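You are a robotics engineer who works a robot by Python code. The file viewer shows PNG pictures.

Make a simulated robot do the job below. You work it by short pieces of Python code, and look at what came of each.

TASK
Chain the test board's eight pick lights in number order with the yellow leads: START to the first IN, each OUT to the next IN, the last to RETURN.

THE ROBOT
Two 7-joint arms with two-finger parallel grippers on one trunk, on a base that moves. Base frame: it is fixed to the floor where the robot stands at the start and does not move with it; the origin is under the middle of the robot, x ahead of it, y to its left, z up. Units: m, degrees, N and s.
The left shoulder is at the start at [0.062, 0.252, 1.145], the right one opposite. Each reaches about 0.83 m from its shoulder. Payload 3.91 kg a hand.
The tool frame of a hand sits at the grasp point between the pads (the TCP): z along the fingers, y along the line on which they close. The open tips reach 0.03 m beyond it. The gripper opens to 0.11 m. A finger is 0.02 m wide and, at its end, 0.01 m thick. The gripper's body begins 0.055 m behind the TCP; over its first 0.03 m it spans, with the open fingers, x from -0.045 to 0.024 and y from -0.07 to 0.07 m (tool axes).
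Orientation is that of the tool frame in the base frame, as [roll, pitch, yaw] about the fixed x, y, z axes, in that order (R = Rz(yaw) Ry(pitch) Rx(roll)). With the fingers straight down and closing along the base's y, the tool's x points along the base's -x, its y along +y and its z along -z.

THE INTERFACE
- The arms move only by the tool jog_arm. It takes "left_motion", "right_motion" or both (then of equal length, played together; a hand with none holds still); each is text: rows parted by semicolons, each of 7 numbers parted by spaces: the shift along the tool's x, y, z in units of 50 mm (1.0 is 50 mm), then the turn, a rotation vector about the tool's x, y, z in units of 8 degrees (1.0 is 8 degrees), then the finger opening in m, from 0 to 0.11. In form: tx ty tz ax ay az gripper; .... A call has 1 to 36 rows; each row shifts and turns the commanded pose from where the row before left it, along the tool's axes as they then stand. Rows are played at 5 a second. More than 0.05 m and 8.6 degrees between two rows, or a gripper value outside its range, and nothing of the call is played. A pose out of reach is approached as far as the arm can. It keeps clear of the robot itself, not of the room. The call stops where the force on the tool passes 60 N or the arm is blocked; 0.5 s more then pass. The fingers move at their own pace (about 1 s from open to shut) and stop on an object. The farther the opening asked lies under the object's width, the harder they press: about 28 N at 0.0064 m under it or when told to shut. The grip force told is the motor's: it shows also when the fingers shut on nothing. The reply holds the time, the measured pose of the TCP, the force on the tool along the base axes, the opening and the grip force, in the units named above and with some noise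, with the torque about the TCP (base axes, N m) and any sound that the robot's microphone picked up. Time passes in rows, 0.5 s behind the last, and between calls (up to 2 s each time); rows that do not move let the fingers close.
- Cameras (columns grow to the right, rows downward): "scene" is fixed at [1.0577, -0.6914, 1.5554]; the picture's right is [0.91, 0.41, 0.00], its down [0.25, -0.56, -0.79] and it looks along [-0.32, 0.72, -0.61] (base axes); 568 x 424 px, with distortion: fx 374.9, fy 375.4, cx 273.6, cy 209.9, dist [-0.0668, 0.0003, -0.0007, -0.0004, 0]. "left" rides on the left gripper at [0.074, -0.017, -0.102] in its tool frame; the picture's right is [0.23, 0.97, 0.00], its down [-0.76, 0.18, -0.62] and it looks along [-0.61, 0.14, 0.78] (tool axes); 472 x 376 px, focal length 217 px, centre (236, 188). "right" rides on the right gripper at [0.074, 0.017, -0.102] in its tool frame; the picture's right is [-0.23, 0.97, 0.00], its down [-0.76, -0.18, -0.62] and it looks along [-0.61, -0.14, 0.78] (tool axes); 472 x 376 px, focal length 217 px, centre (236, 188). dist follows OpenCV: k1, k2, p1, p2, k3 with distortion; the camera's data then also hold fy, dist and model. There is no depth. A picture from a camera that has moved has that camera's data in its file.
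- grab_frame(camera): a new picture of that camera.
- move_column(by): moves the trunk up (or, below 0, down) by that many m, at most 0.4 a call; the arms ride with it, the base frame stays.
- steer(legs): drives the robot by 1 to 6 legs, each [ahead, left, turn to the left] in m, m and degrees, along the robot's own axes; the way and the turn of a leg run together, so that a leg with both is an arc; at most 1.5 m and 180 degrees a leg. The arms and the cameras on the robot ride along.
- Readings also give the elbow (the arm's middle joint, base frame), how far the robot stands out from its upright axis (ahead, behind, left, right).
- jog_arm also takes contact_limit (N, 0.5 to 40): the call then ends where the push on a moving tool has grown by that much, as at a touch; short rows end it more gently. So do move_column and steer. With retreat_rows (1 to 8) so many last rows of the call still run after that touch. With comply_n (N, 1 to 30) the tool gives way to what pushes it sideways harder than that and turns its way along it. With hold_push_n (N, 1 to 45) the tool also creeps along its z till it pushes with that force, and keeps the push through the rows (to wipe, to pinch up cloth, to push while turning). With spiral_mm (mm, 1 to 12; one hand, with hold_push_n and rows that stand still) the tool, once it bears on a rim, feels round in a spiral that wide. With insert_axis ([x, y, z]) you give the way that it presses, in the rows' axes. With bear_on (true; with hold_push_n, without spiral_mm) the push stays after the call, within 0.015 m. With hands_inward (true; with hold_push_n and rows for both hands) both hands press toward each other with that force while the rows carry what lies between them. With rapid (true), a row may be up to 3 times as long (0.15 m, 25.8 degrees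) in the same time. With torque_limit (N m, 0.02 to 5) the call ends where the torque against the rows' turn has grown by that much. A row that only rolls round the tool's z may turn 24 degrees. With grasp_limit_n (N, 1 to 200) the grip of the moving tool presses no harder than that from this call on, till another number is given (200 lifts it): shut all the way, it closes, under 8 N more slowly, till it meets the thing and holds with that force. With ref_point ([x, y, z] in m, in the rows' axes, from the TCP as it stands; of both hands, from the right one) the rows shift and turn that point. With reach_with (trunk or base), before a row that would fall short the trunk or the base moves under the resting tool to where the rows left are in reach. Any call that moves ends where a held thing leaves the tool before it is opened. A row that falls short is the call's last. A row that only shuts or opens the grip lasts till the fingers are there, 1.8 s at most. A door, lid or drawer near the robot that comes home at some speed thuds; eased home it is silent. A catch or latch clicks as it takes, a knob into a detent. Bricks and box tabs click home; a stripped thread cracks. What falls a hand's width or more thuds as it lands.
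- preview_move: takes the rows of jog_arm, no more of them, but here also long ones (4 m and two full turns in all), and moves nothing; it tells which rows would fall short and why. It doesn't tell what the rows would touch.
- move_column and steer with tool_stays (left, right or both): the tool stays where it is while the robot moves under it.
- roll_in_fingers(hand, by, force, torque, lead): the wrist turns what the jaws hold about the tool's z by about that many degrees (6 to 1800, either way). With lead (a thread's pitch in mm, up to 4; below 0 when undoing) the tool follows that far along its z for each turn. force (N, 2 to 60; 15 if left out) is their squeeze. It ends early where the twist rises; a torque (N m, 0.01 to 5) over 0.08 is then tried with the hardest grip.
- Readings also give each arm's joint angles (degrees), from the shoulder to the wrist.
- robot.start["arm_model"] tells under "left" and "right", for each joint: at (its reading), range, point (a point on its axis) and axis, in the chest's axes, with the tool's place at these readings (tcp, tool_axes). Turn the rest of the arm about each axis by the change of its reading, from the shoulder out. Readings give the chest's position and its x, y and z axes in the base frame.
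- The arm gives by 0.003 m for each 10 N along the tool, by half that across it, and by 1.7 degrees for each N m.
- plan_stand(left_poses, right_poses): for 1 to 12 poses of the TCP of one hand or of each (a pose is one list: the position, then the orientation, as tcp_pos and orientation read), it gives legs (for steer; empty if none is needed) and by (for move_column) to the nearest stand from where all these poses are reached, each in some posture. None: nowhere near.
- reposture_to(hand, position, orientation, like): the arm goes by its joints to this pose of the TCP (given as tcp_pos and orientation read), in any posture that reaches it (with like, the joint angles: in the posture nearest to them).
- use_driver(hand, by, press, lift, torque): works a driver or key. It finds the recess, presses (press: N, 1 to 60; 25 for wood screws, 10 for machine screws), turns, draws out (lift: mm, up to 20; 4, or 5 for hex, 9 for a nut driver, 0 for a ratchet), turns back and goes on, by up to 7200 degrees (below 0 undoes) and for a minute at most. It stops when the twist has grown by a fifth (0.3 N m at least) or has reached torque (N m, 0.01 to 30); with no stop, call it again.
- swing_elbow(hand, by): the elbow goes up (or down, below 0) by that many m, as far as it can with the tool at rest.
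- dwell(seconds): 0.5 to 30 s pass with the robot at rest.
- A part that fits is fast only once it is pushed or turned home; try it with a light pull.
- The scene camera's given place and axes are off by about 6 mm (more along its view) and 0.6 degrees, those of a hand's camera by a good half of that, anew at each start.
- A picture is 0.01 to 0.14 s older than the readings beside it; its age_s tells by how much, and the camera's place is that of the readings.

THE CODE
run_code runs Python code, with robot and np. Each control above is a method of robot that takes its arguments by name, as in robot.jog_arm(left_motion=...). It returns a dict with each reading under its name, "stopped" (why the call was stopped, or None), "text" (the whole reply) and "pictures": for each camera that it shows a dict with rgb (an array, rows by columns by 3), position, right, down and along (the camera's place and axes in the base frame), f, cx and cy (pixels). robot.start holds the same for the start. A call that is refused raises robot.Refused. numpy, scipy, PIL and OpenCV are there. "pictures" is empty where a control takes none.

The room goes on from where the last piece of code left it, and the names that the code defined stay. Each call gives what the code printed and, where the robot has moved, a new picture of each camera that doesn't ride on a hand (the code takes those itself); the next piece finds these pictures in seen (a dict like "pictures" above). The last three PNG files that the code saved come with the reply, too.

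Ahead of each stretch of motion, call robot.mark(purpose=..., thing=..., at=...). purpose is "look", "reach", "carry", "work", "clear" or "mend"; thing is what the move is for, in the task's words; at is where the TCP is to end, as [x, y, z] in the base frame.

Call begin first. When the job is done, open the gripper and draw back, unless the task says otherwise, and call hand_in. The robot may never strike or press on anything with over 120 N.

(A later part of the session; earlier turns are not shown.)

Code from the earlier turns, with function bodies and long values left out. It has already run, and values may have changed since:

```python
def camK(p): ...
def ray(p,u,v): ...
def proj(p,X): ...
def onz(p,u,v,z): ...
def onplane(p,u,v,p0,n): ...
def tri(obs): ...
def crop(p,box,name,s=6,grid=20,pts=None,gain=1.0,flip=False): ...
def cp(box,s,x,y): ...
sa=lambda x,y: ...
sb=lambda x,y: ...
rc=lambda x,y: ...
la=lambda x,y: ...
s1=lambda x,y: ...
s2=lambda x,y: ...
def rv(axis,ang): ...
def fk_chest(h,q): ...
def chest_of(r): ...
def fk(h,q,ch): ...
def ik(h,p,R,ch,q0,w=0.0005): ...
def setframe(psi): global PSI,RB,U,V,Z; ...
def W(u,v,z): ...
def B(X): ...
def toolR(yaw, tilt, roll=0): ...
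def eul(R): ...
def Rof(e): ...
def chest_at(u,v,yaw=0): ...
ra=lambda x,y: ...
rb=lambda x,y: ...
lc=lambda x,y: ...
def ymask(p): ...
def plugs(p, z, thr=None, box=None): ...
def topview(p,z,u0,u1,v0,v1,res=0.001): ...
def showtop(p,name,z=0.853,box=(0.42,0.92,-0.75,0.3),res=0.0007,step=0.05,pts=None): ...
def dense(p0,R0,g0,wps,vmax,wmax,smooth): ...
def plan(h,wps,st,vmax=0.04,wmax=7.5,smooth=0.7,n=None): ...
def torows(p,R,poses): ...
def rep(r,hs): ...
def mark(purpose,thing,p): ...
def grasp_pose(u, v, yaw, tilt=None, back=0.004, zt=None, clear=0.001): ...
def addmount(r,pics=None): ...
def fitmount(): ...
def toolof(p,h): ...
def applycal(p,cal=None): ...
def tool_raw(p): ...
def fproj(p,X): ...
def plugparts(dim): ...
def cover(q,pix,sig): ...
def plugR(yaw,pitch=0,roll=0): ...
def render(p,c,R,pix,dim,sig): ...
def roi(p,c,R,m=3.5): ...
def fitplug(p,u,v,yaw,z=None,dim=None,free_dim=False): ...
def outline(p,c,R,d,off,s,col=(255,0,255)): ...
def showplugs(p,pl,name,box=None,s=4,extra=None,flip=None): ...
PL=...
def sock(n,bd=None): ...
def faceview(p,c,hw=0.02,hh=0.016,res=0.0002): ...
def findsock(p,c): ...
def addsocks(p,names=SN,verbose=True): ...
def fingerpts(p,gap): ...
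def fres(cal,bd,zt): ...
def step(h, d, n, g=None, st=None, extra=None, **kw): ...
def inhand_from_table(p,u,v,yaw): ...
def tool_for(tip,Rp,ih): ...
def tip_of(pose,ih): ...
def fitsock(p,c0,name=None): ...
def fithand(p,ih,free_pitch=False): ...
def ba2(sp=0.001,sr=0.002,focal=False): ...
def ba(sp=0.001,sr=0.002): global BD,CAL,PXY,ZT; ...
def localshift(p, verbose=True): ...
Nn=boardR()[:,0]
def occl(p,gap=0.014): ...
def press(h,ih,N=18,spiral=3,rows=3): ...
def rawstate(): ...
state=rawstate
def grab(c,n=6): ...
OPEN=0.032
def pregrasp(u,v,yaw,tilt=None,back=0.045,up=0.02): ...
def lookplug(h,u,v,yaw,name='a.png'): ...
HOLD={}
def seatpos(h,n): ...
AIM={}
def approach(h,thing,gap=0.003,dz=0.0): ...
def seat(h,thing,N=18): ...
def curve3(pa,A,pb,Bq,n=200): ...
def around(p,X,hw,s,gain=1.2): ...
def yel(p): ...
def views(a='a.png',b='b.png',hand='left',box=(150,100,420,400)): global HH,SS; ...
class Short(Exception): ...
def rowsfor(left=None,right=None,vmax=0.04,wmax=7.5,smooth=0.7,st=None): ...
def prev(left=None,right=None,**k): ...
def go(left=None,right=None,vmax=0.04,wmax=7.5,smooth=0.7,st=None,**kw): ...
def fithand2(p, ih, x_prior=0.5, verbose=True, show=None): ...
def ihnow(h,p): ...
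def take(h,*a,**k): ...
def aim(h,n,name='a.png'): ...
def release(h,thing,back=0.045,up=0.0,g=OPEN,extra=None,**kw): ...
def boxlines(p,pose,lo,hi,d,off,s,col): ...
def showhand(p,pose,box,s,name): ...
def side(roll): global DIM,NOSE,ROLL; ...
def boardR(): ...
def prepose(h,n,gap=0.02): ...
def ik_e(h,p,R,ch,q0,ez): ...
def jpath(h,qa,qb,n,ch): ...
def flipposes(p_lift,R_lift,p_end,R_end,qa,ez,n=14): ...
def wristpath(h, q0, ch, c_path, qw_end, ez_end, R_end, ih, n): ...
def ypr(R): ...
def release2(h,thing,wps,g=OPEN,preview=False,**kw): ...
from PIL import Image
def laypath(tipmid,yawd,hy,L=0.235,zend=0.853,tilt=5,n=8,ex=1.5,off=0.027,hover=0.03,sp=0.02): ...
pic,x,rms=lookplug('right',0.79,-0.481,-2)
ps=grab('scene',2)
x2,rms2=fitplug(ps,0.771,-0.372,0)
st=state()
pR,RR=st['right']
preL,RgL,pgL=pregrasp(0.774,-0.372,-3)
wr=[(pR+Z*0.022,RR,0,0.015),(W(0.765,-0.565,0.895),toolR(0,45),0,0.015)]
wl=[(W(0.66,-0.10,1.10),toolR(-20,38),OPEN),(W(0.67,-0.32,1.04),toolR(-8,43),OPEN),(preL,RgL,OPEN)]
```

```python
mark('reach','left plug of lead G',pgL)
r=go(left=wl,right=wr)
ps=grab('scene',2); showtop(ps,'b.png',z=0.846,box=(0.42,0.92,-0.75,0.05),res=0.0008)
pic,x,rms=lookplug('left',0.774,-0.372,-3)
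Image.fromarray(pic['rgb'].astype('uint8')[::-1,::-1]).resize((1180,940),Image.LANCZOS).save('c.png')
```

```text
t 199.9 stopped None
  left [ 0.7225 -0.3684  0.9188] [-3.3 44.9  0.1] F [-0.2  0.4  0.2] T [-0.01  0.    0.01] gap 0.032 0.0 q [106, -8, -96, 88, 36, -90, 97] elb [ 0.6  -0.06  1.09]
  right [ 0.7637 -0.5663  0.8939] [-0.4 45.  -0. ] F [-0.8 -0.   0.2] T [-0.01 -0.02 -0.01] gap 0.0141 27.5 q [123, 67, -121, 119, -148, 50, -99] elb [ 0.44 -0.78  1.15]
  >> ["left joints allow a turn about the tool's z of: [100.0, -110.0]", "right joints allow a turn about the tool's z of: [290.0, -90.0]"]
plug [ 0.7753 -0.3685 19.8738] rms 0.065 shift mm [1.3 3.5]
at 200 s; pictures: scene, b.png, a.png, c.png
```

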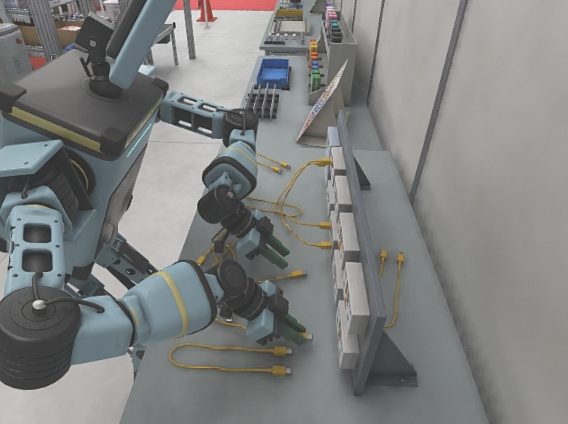

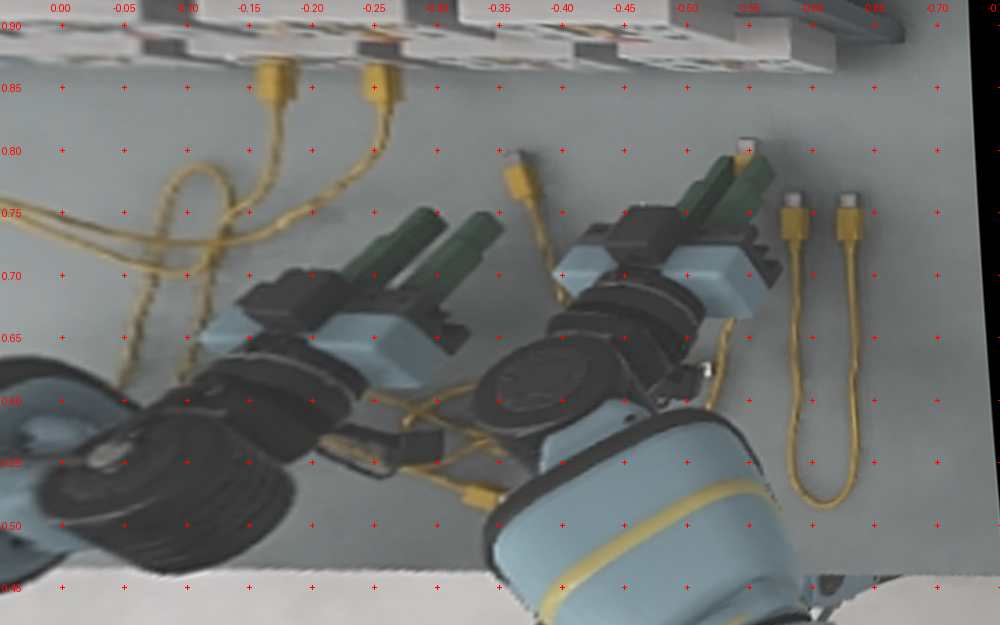

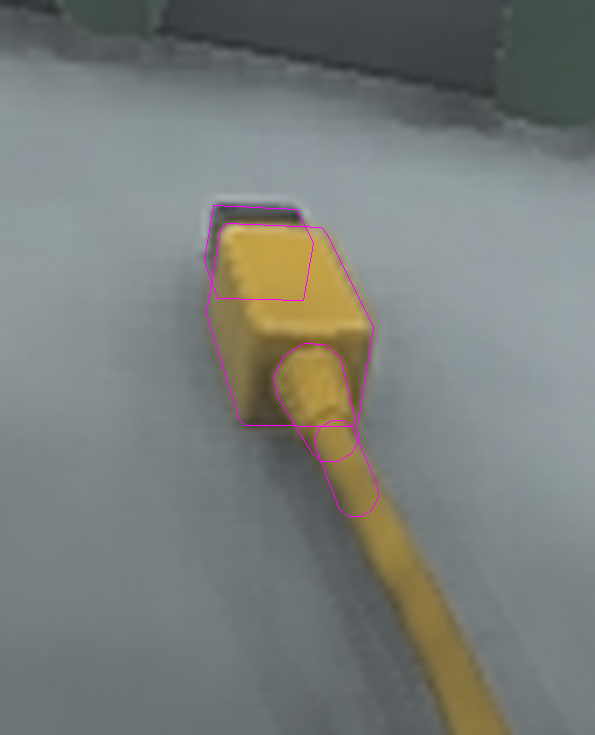

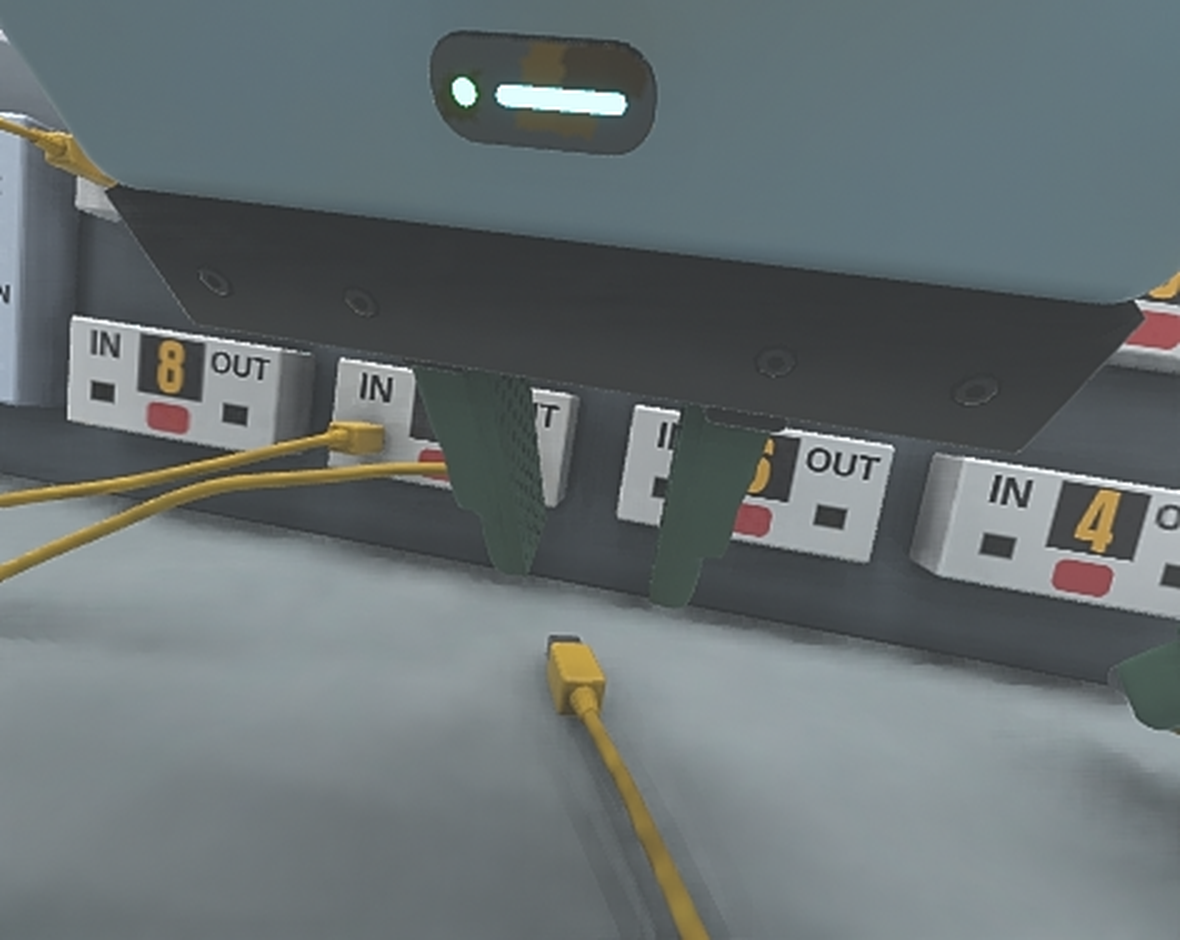

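```python
xx=np.array([x[0],x[1],8.0])
_,Rg,pg=pregrasp(*xx)
print(prev(left=[(pg,Rg,OPEN)]))
n_,t_=prev(left=[(pg,Rg,OPEN)])
if 'every row' in t_:
    out=take('left',xx,'left plug of lead G',back=0.005,clear=0.0005)
    print(HOLD['left'])
```

```text
(5, 'every row is in reach')
t 201.9 stopped None
  left [ 0.7556 -0.3706  0.8707] [ 8.1 44.9  0.1] F [0.2 0.  0.7] T [ 0.01 -0.01  0.01] gap 0.014 27.9 q [102, -14, -99, 72, 34, -88, 101] elb [ 0.58 -0.09  1.06]
  >> ["left joints allow a turn about the tool's z of: [50.0, -90.0]"]
plug in tool [0.0035 0.0003 0.0295] yaw 8.379708185019837 8.1 0.119
ahead of tip corner mm 4.3 corner z 0.8415
(array([0.0035, 0.0003, 0.0295]), array([[-0.7093, -0.    , -0.7049],
       [-0.    ,  1.    , -0.    ],
       [ 0.7049, -0.    , -0.7093]]))
at 202 s; pictures: scene, a.png
```

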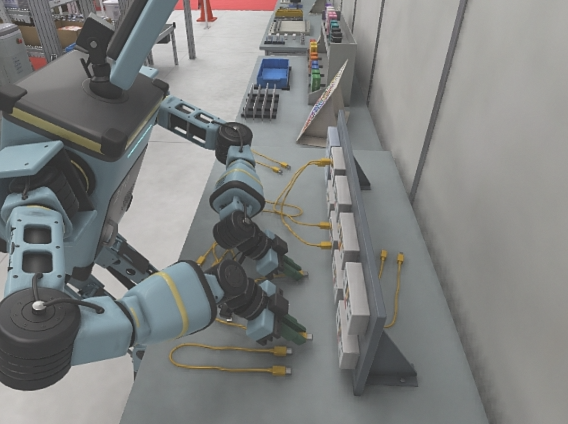

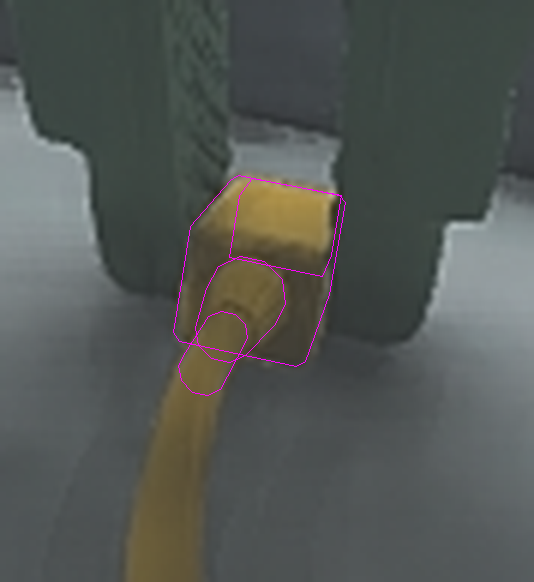

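```python
st=state(); pR,RR=st['right']; pL,RL=st['left']
piL,RiL=prepose('left','U1out'); piR,RiR=prepose('right','U3in')
print(np.round(B(piL),3),ypr(RiL),np.round(B(piR),3),ypr(RiR))
wl=[(pL+Z*0.07-U*0.005,RL,0,0.025),(W(0.75,-0.33,1.03),toolR(3,45),0,0.03),(piL-Nn*0.03,RiL,0,0.03),(piL,RiL,0,0.015)]
wr=[(pR+Z*0.06,RR,0,0.025),(W(0.755,-0.54,1.03),toolR(0,45),0,0.03),(piR-Nn*0.03,RiR,0,0.03),(piR,RiR,0,0.015)]
print(prev(left=wl,right=wr))
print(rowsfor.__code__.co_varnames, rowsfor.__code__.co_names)
```

```text
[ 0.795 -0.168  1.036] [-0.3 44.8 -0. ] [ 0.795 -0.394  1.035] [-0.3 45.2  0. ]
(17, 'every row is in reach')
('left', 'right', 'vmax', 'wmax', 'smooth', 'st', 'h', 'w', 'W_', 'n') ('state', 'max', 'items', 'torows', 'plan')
at 202 s; pictures: scene
```

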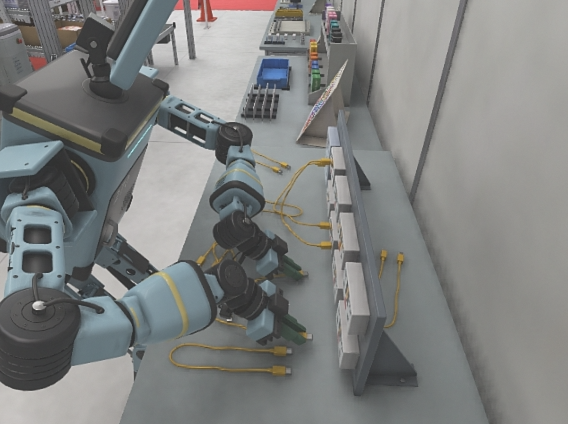

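```python
mark('carry','lead G to OUT of light 2 and IN of light 3',piL)
r=go(left=wl,right=wr)
aim('left','U1out','a.png'); print(AIM.get('leftok'))
aim('right','U3in','b.png'); print(AIM.get('rightok'))
```

```text
t 205.6 stopped None
  left [ 0.7932 -0.1673  1.0362] [-0.2 45.3 -0.3] F [-0.7 -0.2  0. ] T [ 0.01 -0.01  0.01] gap 0.0139 28.4 q [115, 25, -85, 108, 46, -88, 82] elb [0.59 0.13 1.14]
  right [ 0.7946 -0.3911  1.0344] [ 0.3 45.1 -0. ] F [-0.2 -0.7  0.1] T [-0.02  0.01  0.  ] gap 0.0141 27.6 q [136, 40, -110, 116, -125, 69, -93] elb [ 0.54 -0.67  1.23]
  >> ["left joints allow a turn about the tool's z of: [290.0, -150.0]", "right joints allow a turn about the tool's z of: [310.0, -100.0]"]
in hand: table [-0.01 -0.32  0.05 -0.51] now [-0.02 -0.19 -0.02 -1.6 ]
board shift mm [ 1.06 -0.12  0.39] ['RETURN', 'L1in', 'U2in', 'U2out'] res [-0.  -0.2  0.1 -0.  -0.   0.   0.   0.1]
socket shift v,z mm [ 0.03 -0.05] sd [0.07 0.09] rms 0.043 hi/lo 151 50
tip - socket [-0.0231  0.0016 -0.0018] socket - model [ 1.1 -0.1  0.3]
True
in hand: table [-0.01  0.5   0.07 -0.45] now [-0.01  0.48  0.04 -2.23]
board shift mm [0.85 0.67 0.45] ['L3out', 'L4in', 'L4out', 'U2in', 'U2out', 'U3out', 'U4in', 'U4out'] res [ 0.   0.1 -0.1  0.  -0.3  0.1 -0.   0.   0.  -0.   0.1 -0.1  0.2 -0.1  0.  -0.1]
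socket shift v,z mm [-0.11 -0.07] sd [0.07 0.07] rms 0.041 hi/lo 132 45
tip - socket [-0.021   0.0011 -0.0022] socket - model [0.8 0.6 0.4]
True
at 206 s; pictures: scene, a.png, b.png
```

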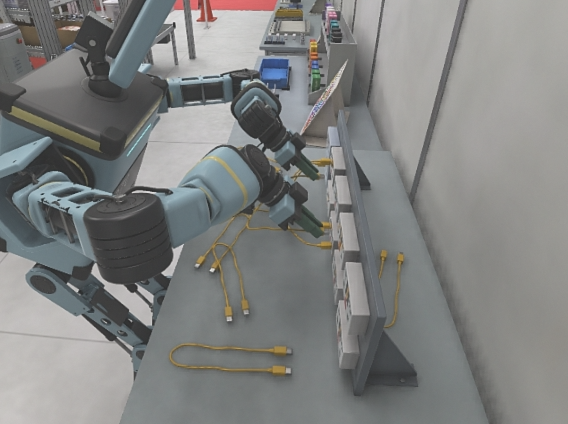

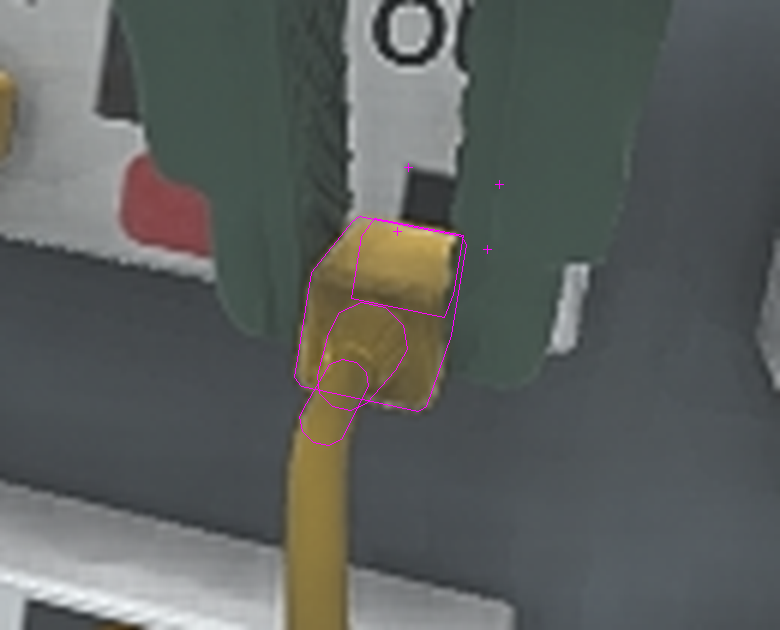

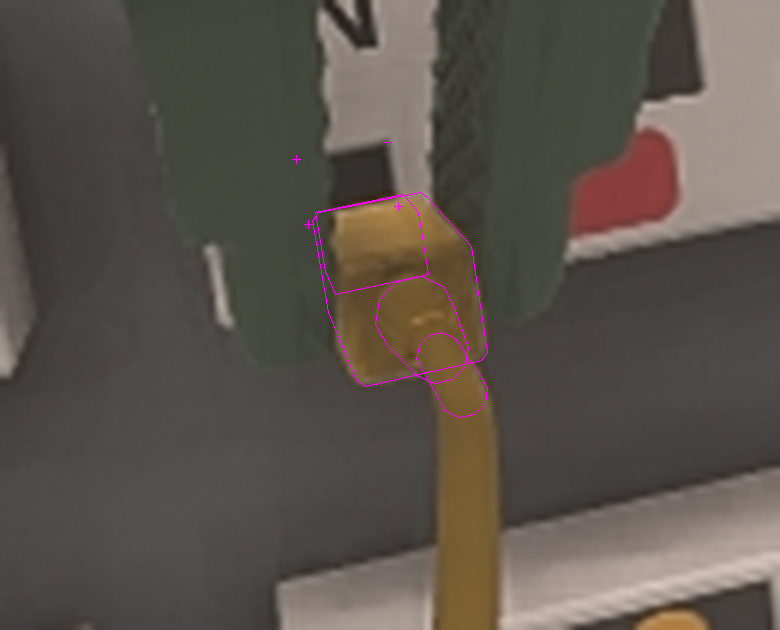

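```python
e=approach('left','lead G into OUT of light 2')
print(e)
if np.hypot(e[1],e[2])<0.0012:
    ok=seat('left','lead G into OUT of light 2'); print(ok)
```

```text
t 207.0 stopped None
  left [ 0.815  -0.1696  1.0375] [-0.4 43.6 -0.1] F [ 0.3  0.3 -0.2] T [ 0.01 -0.01 -0.01] gap 0.0139 28.2 q [115, 23, -84, 103, 48, -87, 78] elb [0.6  0.13 1.15]
  >> ["left joints allow a turn about the tool's z of: [270.0, -150.0]"]
tip - socket [-0.0029  0.     -0.0008]
[-0.0029  0.     -0.0008]
t 210.7 stopped stopped in row 3 (left hand): it sank and bears again, or is held from two sides; the commanded pose is now the measured one
  left [ 0.8287 -0.1683  1.0404] [-0.2 41.3  0.2] F [-2.6  0.2  0.3] T [-0.02  0.01  0.01] gap 0.0139 28.3 q [115, 22, -83, 98, 50, -86, 75] elb [0.6  0.12 1.15]
  >> ["left joints allow a turn about the tool's z of: [260.0, -150.0]", 'the left tool went since the first touch: [0.009, 0.0032, 0.0015]', 'heard: snap', 'stopped in row 3 (left hand): it sank and bears again, or is held from two sides; the commanded pose is now the measured one']
seated tip - socket [0.01   0.0002 0.0003]
t 211.7 stopped None
  left [ 0.8285 -0.1684  1.0401] [-0.3 41.7  0.1] F [ 2.6 -0.1  2.6] T [-0.02 -0.15 -0.01] gap 0.0139 28.3 q [115, 22, -83, 98, 50, -86, 75] elb [0.6  0.12 1.14]
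  >> ["left joints allow a turn about the tool's z of: [260.0, -150.0]"]
after pull [0.0099 0.0002 0.0003]
True
at 212 s; pictures: scene
```

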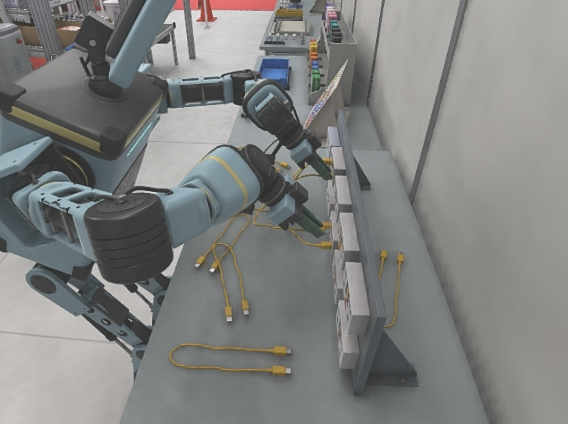

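```python
release('left','lead G',back=0.05,up=0.03,extra=[(W(0.73,-0.10,1.13),toolR(-12,40),OPEN),(W(0.70,0.06,1.12),toolR(-28,38),OPEN)])
aim('right','U3in','b.png'); print(AIM.get('rightok'))
```

```text
t 215.2 stopped None
  left [0.6989 0.0601 1.122 ] [-27.8  37.5  -0.3] F [-0.7 -0.4 -0.1] T [-0.04 -0.01  0.  ] gap 0.0319 0.1 q [114, 71, -62, 124, 88, -78, 26] elb [0.41 0.33 1.15]
  >> ["left joints allow a turn about the tool's z of: [190.0, -140.0]"]
in hand: table [-0.01  0.5   0.07 -0.45] now [-0.01  0.46  0.05 -2.25]
board shift mm [ 0.67 -0.09  0.78] ['L3out', 'L4in', 'L4out', 'U2in', 'U2out', 'U3out', 'U4in', 'U4out'] res [-0.1  0.1 -0.1  0.1 -0.2  0.1  0.1 -0.1 -0.  -0.   0.  -0.   0.2 -0.1  0.2 -0. ]
socket shift v,z mm [-0.03 -0.07] sd [0.07 0.07] rms 0.038 hi/lo 130 45
tip - socket [-0.0201  0.001  -0.002 ] socket - model [ 0.7 -0.1  0.7]
True
at 215 s; pictures: scene, b.png
```

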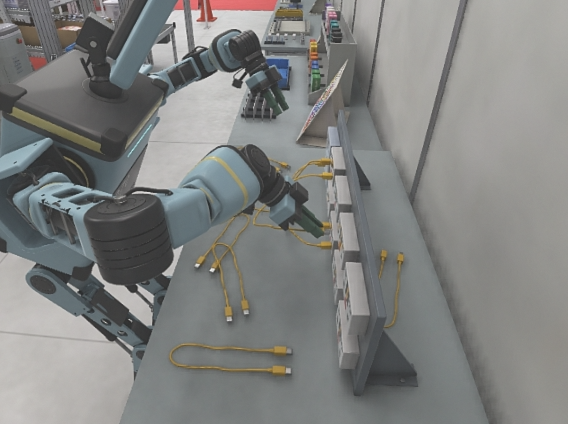

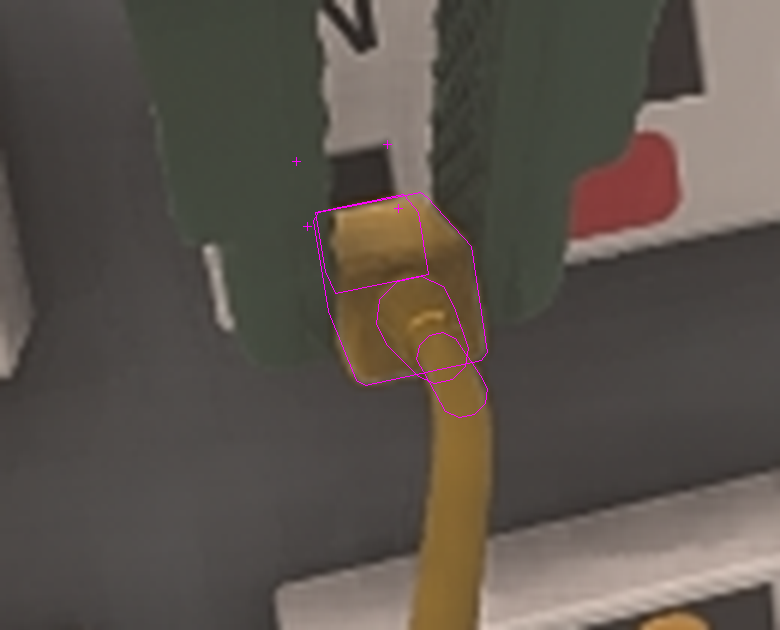

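```python
e=approach('right','lead G into IN of light 3')
if np.hypot(e[1],e[2])<0.0012:
    ok=seat('right','lead G into IN of light 3'); print(ok)
ps=grab('scene',4); showtop(ps,'b.png',z=0.846,box=(0.42,0.92,-0.75,0.05),res=0.0008)
for nm,(u,v,yw) in dict(F1=(0.618,-0.492,-77),F2=(0.655,-0.472,-77),H1=(0.74,-0.586,-1),H2=(0.74,-0.63,-1),D1=(0.522,-0.338,-107),D2=(0.563,-0.352,-107)).items():
    xx,rm=fitplug(ps,u,v,yw); PL[nm]=xx; print(nm,xx,rm)
pl=grab('left',3); crop(pl,(0,0,300,260),'c.png',s=4,grid=40,flip=True)
```

```text
t 216.3 stopped None
  right [ 0.8118 -0.3922  1.0369] [-0.  43.4 -0.1] F [-0.4  0.4 -0.9] T [-0.04 -0.   -0.02] gap 0.0141 28.3 q [136, 38, -109, 111, -122, 68, -97] elb [ 0.55 -0.66  1.23]
  >> ["right joints allow a turn about the tool's z of: [310.0, -90.0]"]
tip - socket [-0.0039  0.0003 -0.0002]
t 220.4 stopped stopped in row 3 (right hand): it sank and bears again, or is held from two sides; the commanded pose is now the measured one
  right [ 0.826  -0.3931  1.0397] [-0.5 40.5 -0.3] F [-4.8 -1.5 -0.1] T [-0.02 -0.05 -0.04] gap 0.0141 28.1 q [136, 36, -108, 106, -117, 67, -102] elb [ 0.55 -0.66  1.23]
  >> ["right joints allow a turn about the tool's z of: [320.0, -80.0]", 'the right tool went since the first touch: [0.009, 0.0037, 0.0017]', 'heard: snap', 'stopped in row 3 (right hand): it sank and bears again, or is held from two sides; the commanded pose is now the measured one']
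seated tip - socket [0.0107 0.     0.0007]
t 221.4 stopped None
  right [ 0.8258 -0.393   1.0395] [-0.6 40.9 -0.3] F [ 1.4 -1.9  3.1] T [-0.06 -0.2  -0.04] gap 0.0141 27.7 q [136, 37, -108, 106, -117, 68, -101] elb [ 0.55 -0.66  1.23]
  >> ["right joints allow a turn about the tool's z of: [320.0, -80.0]"]
after pull [0.0106 0.     0.0007]
True
F1 [  0.6203  -0.4959 -75.3875] 0.097
F2 [  0.6554  -0.4746 -74.9478] 0.103
H1 [ 0.7412 -0.5856  0.8029] 0.094
H2 [ 0.7404 -0.6296  0.6264] 0.098
D1 [   0.5236   -0.3378 -109.88  ] 0.133
D2 [   0.5664   -0.3517 -108.5022] 0.279
at 221 s; pictures: scene, b.png, c.png
```

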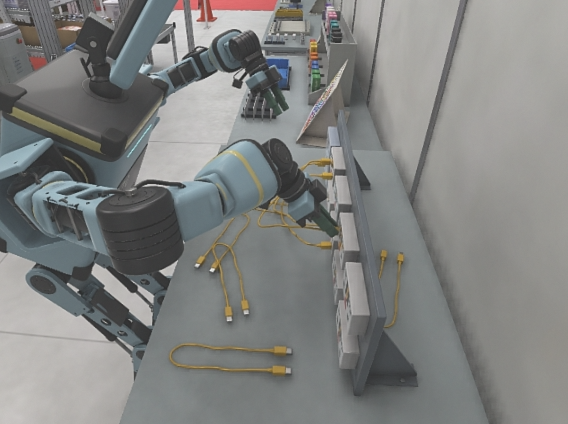

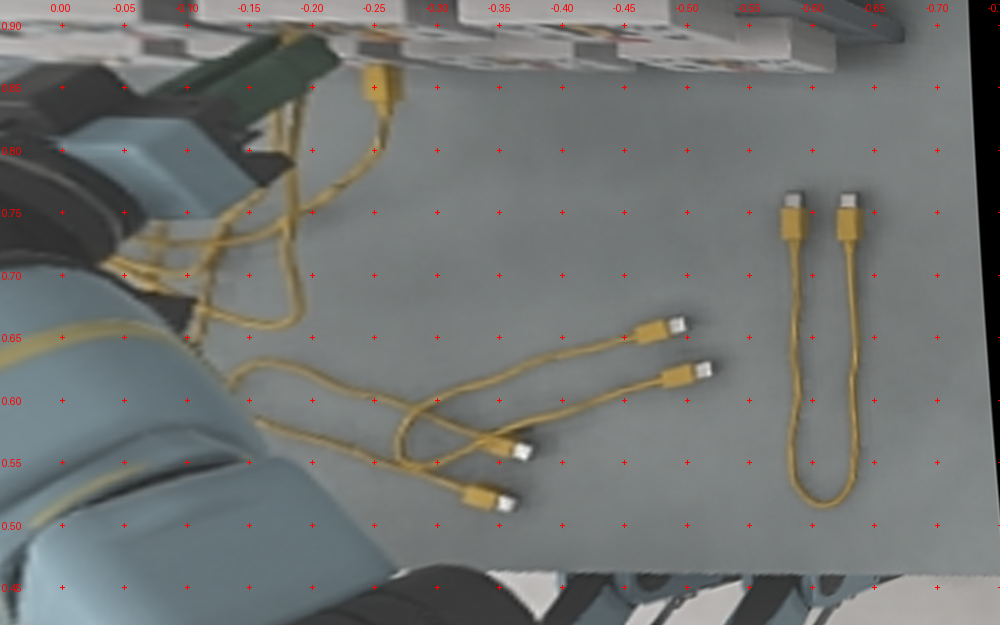

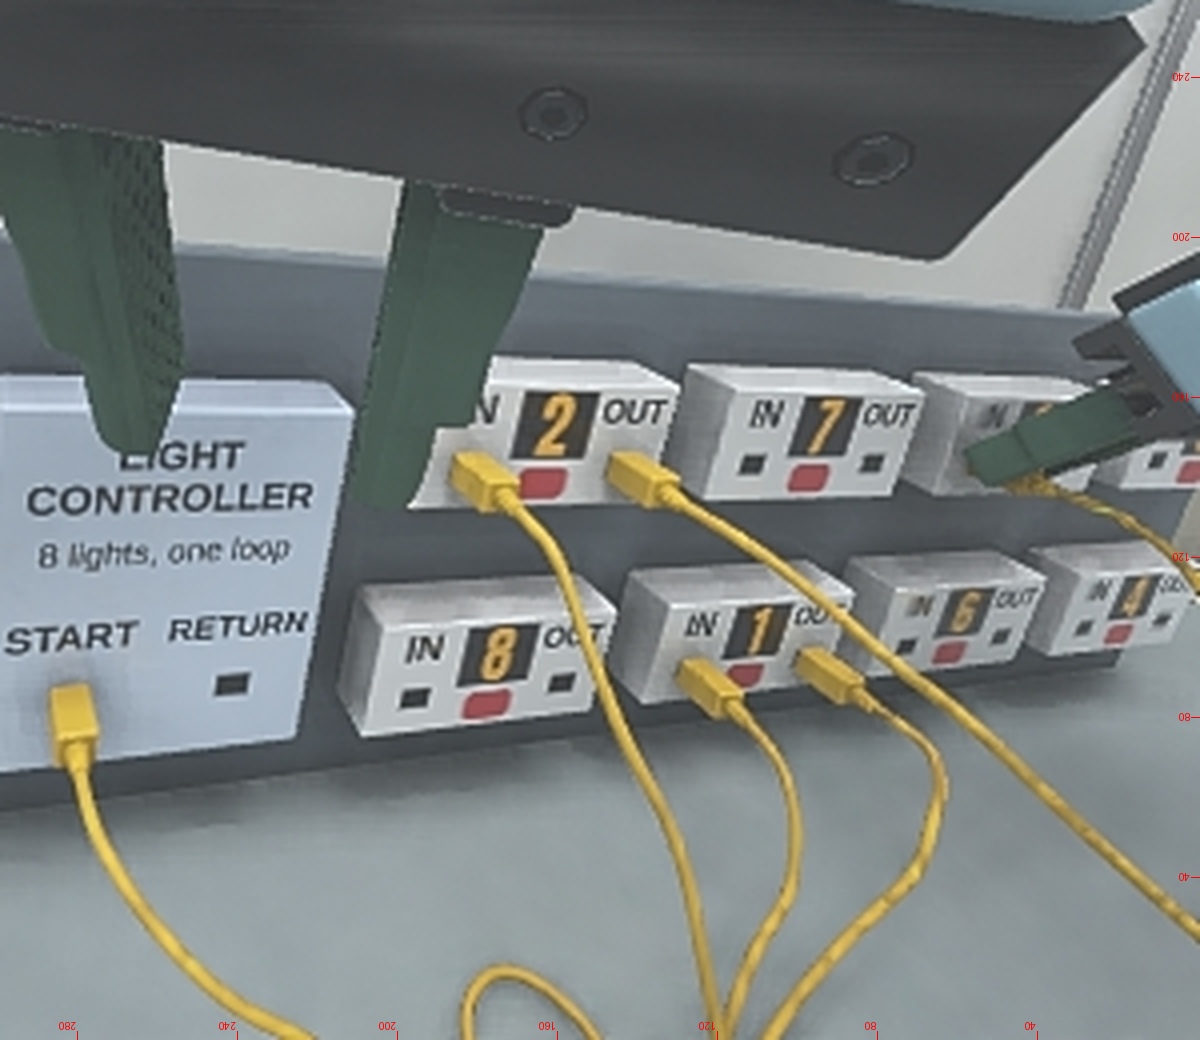

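```python
pre,Rg,pg=pregrasp(*PL['F2'])
wp=[(W(0.69,-0.46,1.05),toolR(-40,45),OPEN),(W(0.645,-0.44,0.98),toolR(-70,45),OPEN),(pre,Rg,OPEN)]
print(np.round(B(pre),3),prev(right=[(W(0.776,-0.393,1.07),toolR(0,42),OPEN)]+wp+[(pg,Rg,OPEN)]))
```

```text
[ 0.642 -0.424  0.921] (17, 'every row is in reach')
at 221 s; pictures: scene
```

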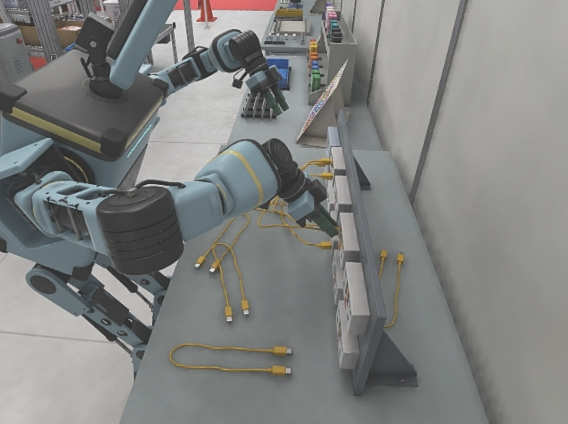

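```python
release('right','lead G',back=0.05,up=0.03)
mark('reach','first plug of lead F',pg)
r=go(right=wp)
pic,x,rms=lookplug('right',*PL['F2'])
ps=grab('scene',2); crop(ps,(150,120,390,360),'b.png',s=4,grid=40)
Image.fromarray(pic['rgb'].astype('uint8')[::-1,::-1]).resize((944,752),Image.LANCZOS).save('c.png')
```

```text
t 223.4 stopped None
  right [ 0.7943 -0.3924  1.1065] [-0.1 40.4 -0.3] F [-0.1  0.6 -0.5] T [-0.01  0.   -0.01] gap 0.0322 0.0 q [143, 39, -104, 111, -109, 74, -104] elb [ 0.53 -0.67  1.26]
  >> ["right joints allow a turn about the tool's z of: [300.0, -70.0]"]
t 226.5 stopped None
  right [ 0.641  -0.4236  0.9225] [-75.   45.1   0.1] F [-0.2  0.1 -0.5] T [-0.01 -0.01  0.01] gap 0.0322 0.1 q [134, 17, -124, 118, -95, 102, -8] elb [ 0.6  -0.55  1.22]
  >> ["right joints allow a turn about the tool's z of: [180.0, -160.0]"]
plug [  0.6545  -0.4782 -75.61  ] rms 0.078 shift mm [-1.  -3.6]
at 227 s; pictures: scene, a.png, b.png, c.png
```

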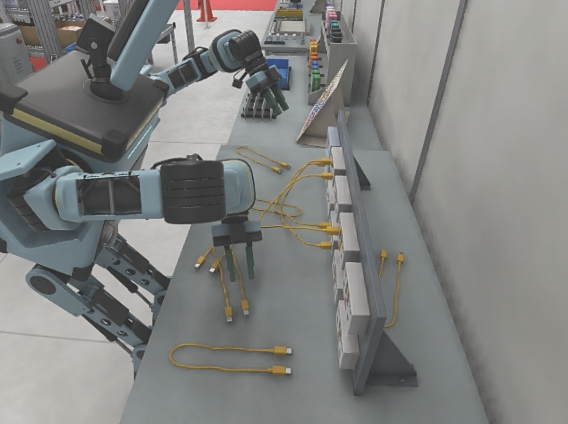

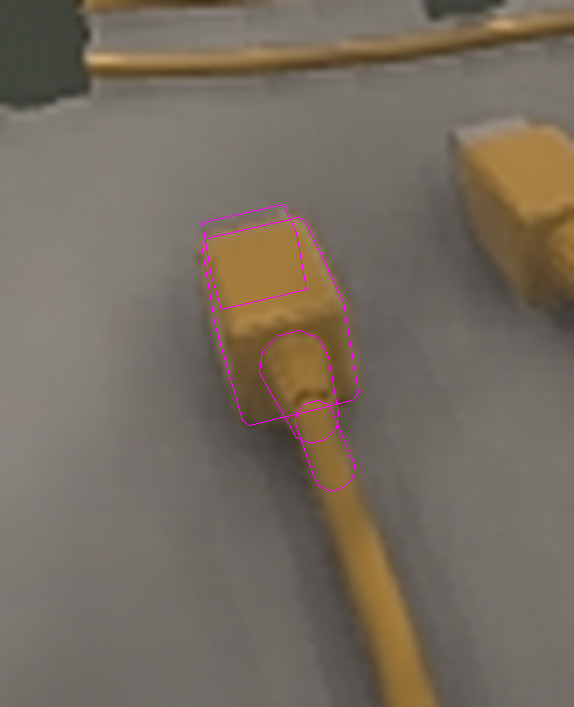

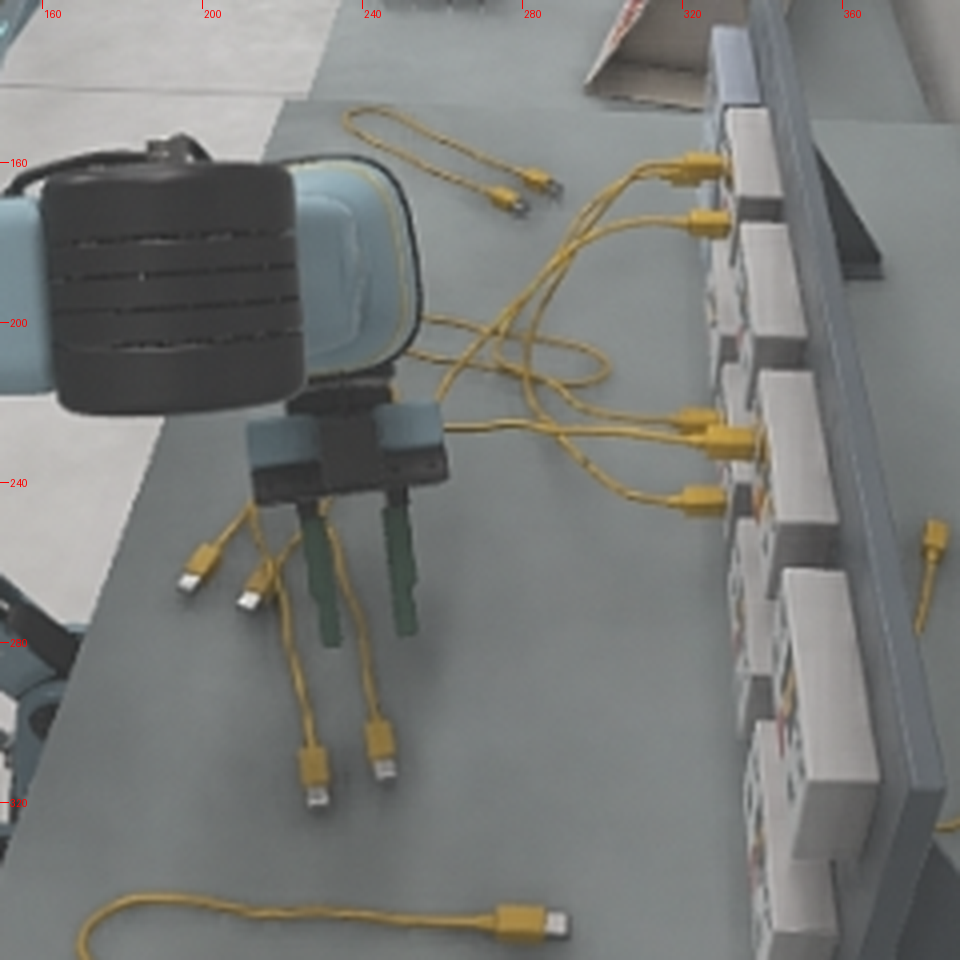

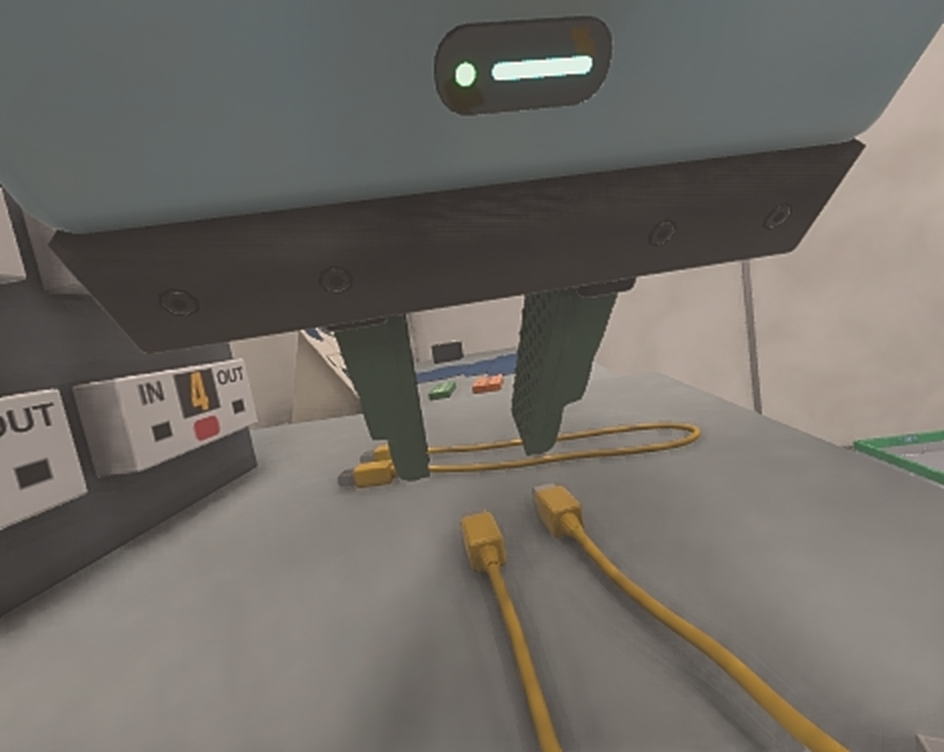

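```python
xx=np.array([x[0]-0.0004,-0.4766,x[2]])
out=take('right',xx,'first plug of lead F',back=0.005,clear=0.0005)
piR,RiR=prepose('right','L4in'); print(np.round(B(piR),3),ypr(RiR))
```

```text
t 228.4 stopped None
  right [ 0.6508 -0.4568  0.8679] [-75.6  45.1   0.1] F [-0.6 -0.7  0.8] T [-0.02  0.01 -0.02] gap 0.0141 28.4 q [128, 20, -130, 115, -103, 98, -9] elb [ 0.6  -0.57  1.19]
  >> ["right joints allow a turn about the tool's z of: [180.0, -160.0]"]
plug in tool [ 0.0022 -0.0006  0.0286] yaw -77.28117123472985 -75.6 0.131
ahead of tip corner mm 4.5 corner z 0.8399
[ 0.793 -0.544  0.925] [-0.3 45.1  0. ]
at 228 s; pictures: scene, a.png
```

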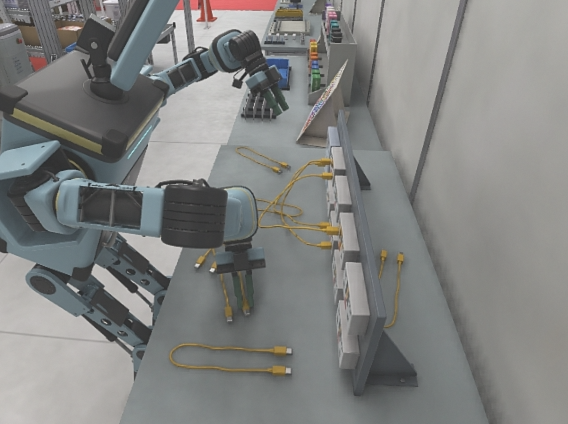

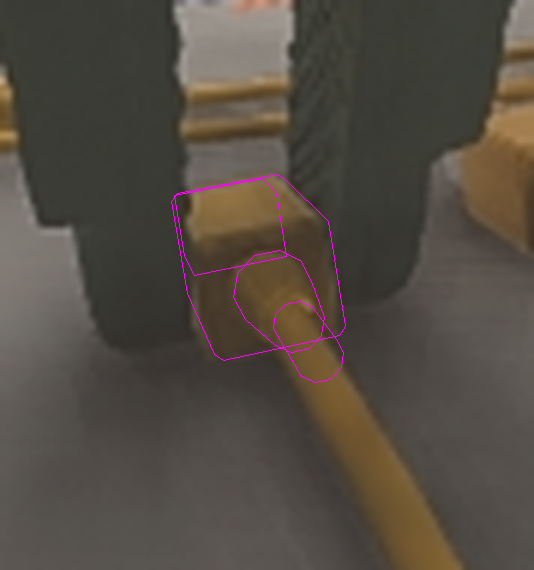

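```python
st=state(); pR,RR=st['right']
wr=[(pR+Z*0.022+U*0.005,RR,0,0.015),(W(0.70,-0.51,0.905),toolR(-35,45),0,0.025),(piR-Nn*0.025,RiR,0,0.02),(piR,RiR,0,0.015)]
mark('carry','lead F to IN of light 4',piR)
r=go(right=wr)
aim('right','L4in','a.png'); print(AIM.get('rightok'))
ps=grab('scene',2); crop(ps,(150,160,390,400),'b.png',s=4,grid=40)
```

```text
t 232.3 stopped None
  right [ 0.7919 -0.5433  0.9242] [-0.5 44.9  0.1] F [-0.9  0.8 -0.3] T [-0.   -0.04  0.  ] gap 0.0141 28.0 q [130, 61, -122, 117, -141, 51, -100] elb [ 0.47 -0.76  1.17]
  >> ["right joints allow a turn about the tool's z of: [340.0, -90.0]"]
in hand: table [-0.01  0.43  0.04 -0.28] now [-0.01  0.48 -0.18 -1.78]
board shift mm [ 0.75  0.5  -0.78] ['L3in', 'L3out', 'L4out'] res [ 0.1  0.1 -0.   0.  -0.1 -0.2]
socket shift v,z mm [0.03 0.01] sd [0.08 0.1 ] rms 0.038 hi/lo 128 46
tip - socket [-0.0222 -0.0018 -0.0015] socket - model [ 0.7  0.5 -0.8]
True
at 232 s; pictures: scene, a.png, b.png
```

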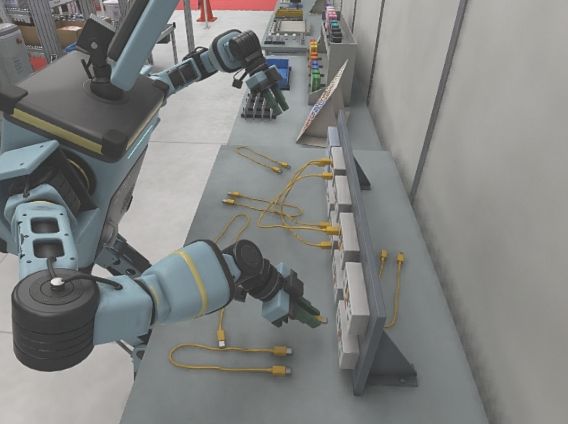

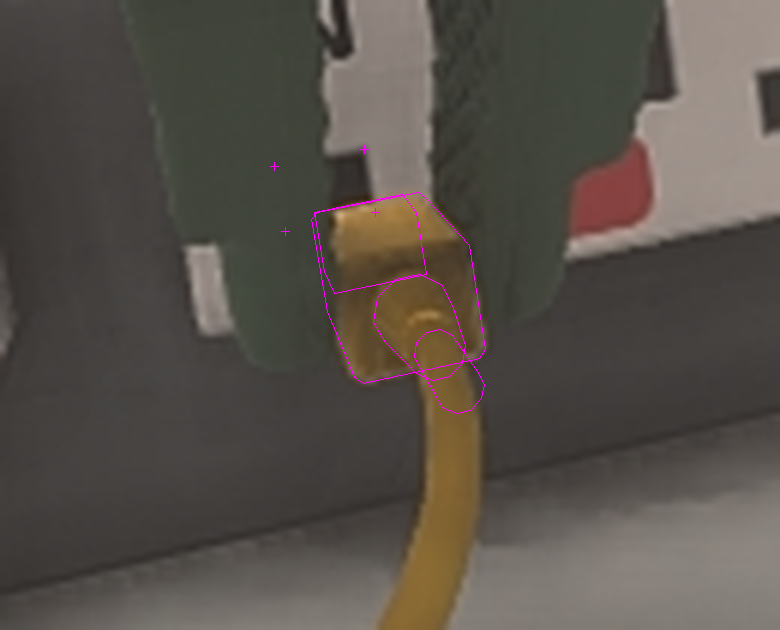

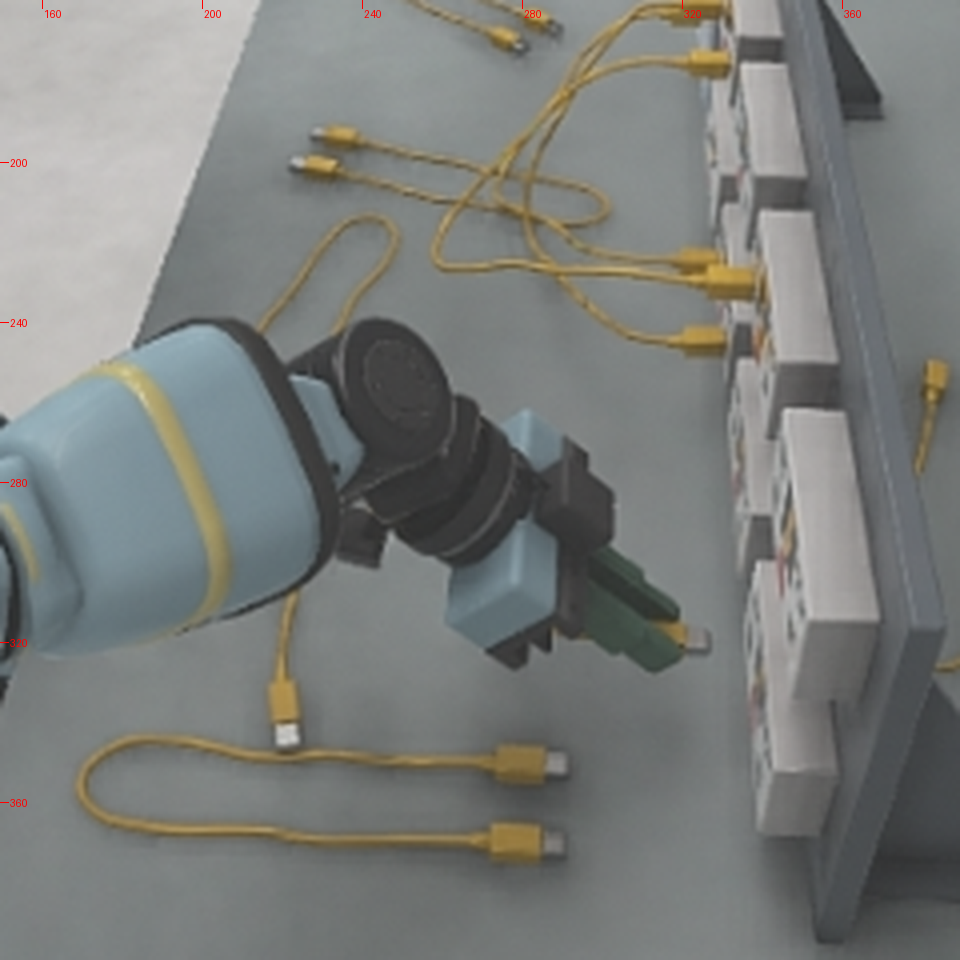

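```python
e=approach('right','lead F into IN of light 4')
if np.hypot(e[1],e[2])<0.0012:
    ok=seat('right','lead F into IN of light 4'); print(ok)
ps=grab('scene',4); showtop(ps,'b.png',z=0.846,box=(0.42,0.92,-0.75,0.05),res=0.0008)
```

```text
t 233.4 stopped None
  right [ 0.8097 -0.5422  0.9269] [-0.  44.2  0.1] F [ 0.2 -0.1 -0.4] T [ 0.03 -0.    0.02] gap 0.0141 27.2 q [130, 58, -121, 112, -137, 49, -103] elb [ 0.48 -0.75  1.17]
  >> ["right joints allow a turn about the tool's z of: [340.0, -80.0]"]
tip - socket [-0.0033 -0.0004  0.0001]
t 238.4 stopped stopped in row 3 (right hand): it sank and bears again, or is held from two sides; the commanded pose is now the measured one
  right [ 0.8258 -0.542   0.93  ] [-0.2 41.1 -0.2] F [-4.6 -0.7  2.1] T [-0.   -0.06  0.  ] gap 0.0141 27.8 q [131, 56, -121, 108, -130, 49, -108] elb [ 0.49 -0.74  1.18]
  >> ["right joints allow a turn about the tool's z of: [340.0, -80.0]", 'the right tool went since the first touch: [0.0063, 0.0028, 0.0015]', 'heard: snap', 'stopped in row 3 (right hand): it sank and bears again, or is held from two sides; the commanded pose is now the measured one']
seated tip - socket [ 0.0104 -0.      0.0008]
t 239.3 stopped None
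  right [ 0.8257 -0.5421  0.9298] [-0.3 41.3 -0.2] F [2.5 0.8 1.8] T [ 0.   -0.19 -0.01] gap 0.0141 28.0 q [131, 56, -121, 108, -130, 49, -108] elb [ 0.49 -0.74  1.18]
  >> ["right joints allow a turn about the tool's z of: [340.0, -80.0]"]
after pull [ 0.0104 -0.      0.0008]
True
at 239 s; pictures: scene, b.png
```

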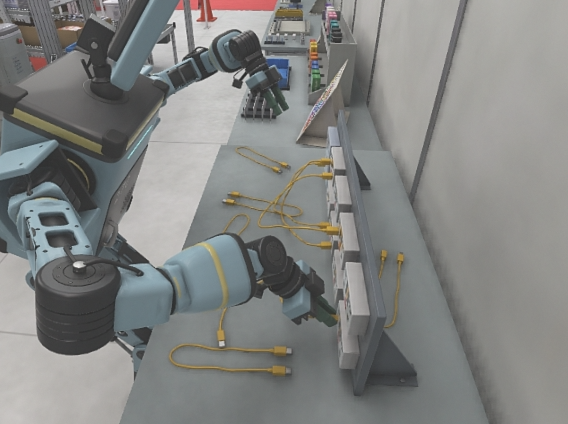

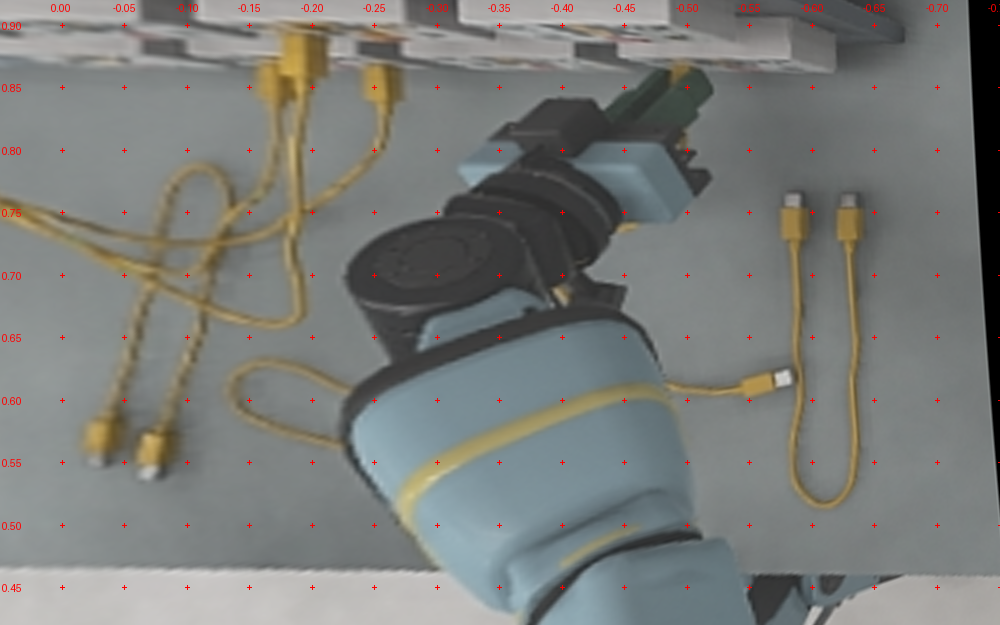

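```python
xx,rm=fitplug(ps,0.614,-0.557,-77); print(xx,rm); PL['F1']=xx
pre,Rg,pg=pregrasp(*xx)
wp=[(W(0.69,-0.53,0.99),toolR(-40,45),OPEN),(pre+Z*0.02+U*0.01,toolR(-72,45),OPEN),(pre,Rg,OPEN)]
print(np.round(B(pre),3),prev(right=[(W(0.79,-0.542,0.99),toolR(0,42),OPEN)]+wp+[(pg,Rg,OPEN)]))
```

```text
[  0.6133  -0.5595 -77.9363] 0.093
[ 0.602 -0.509  0.921] (17, 'every row is in reach')
at 239 s; pictures: scene
```

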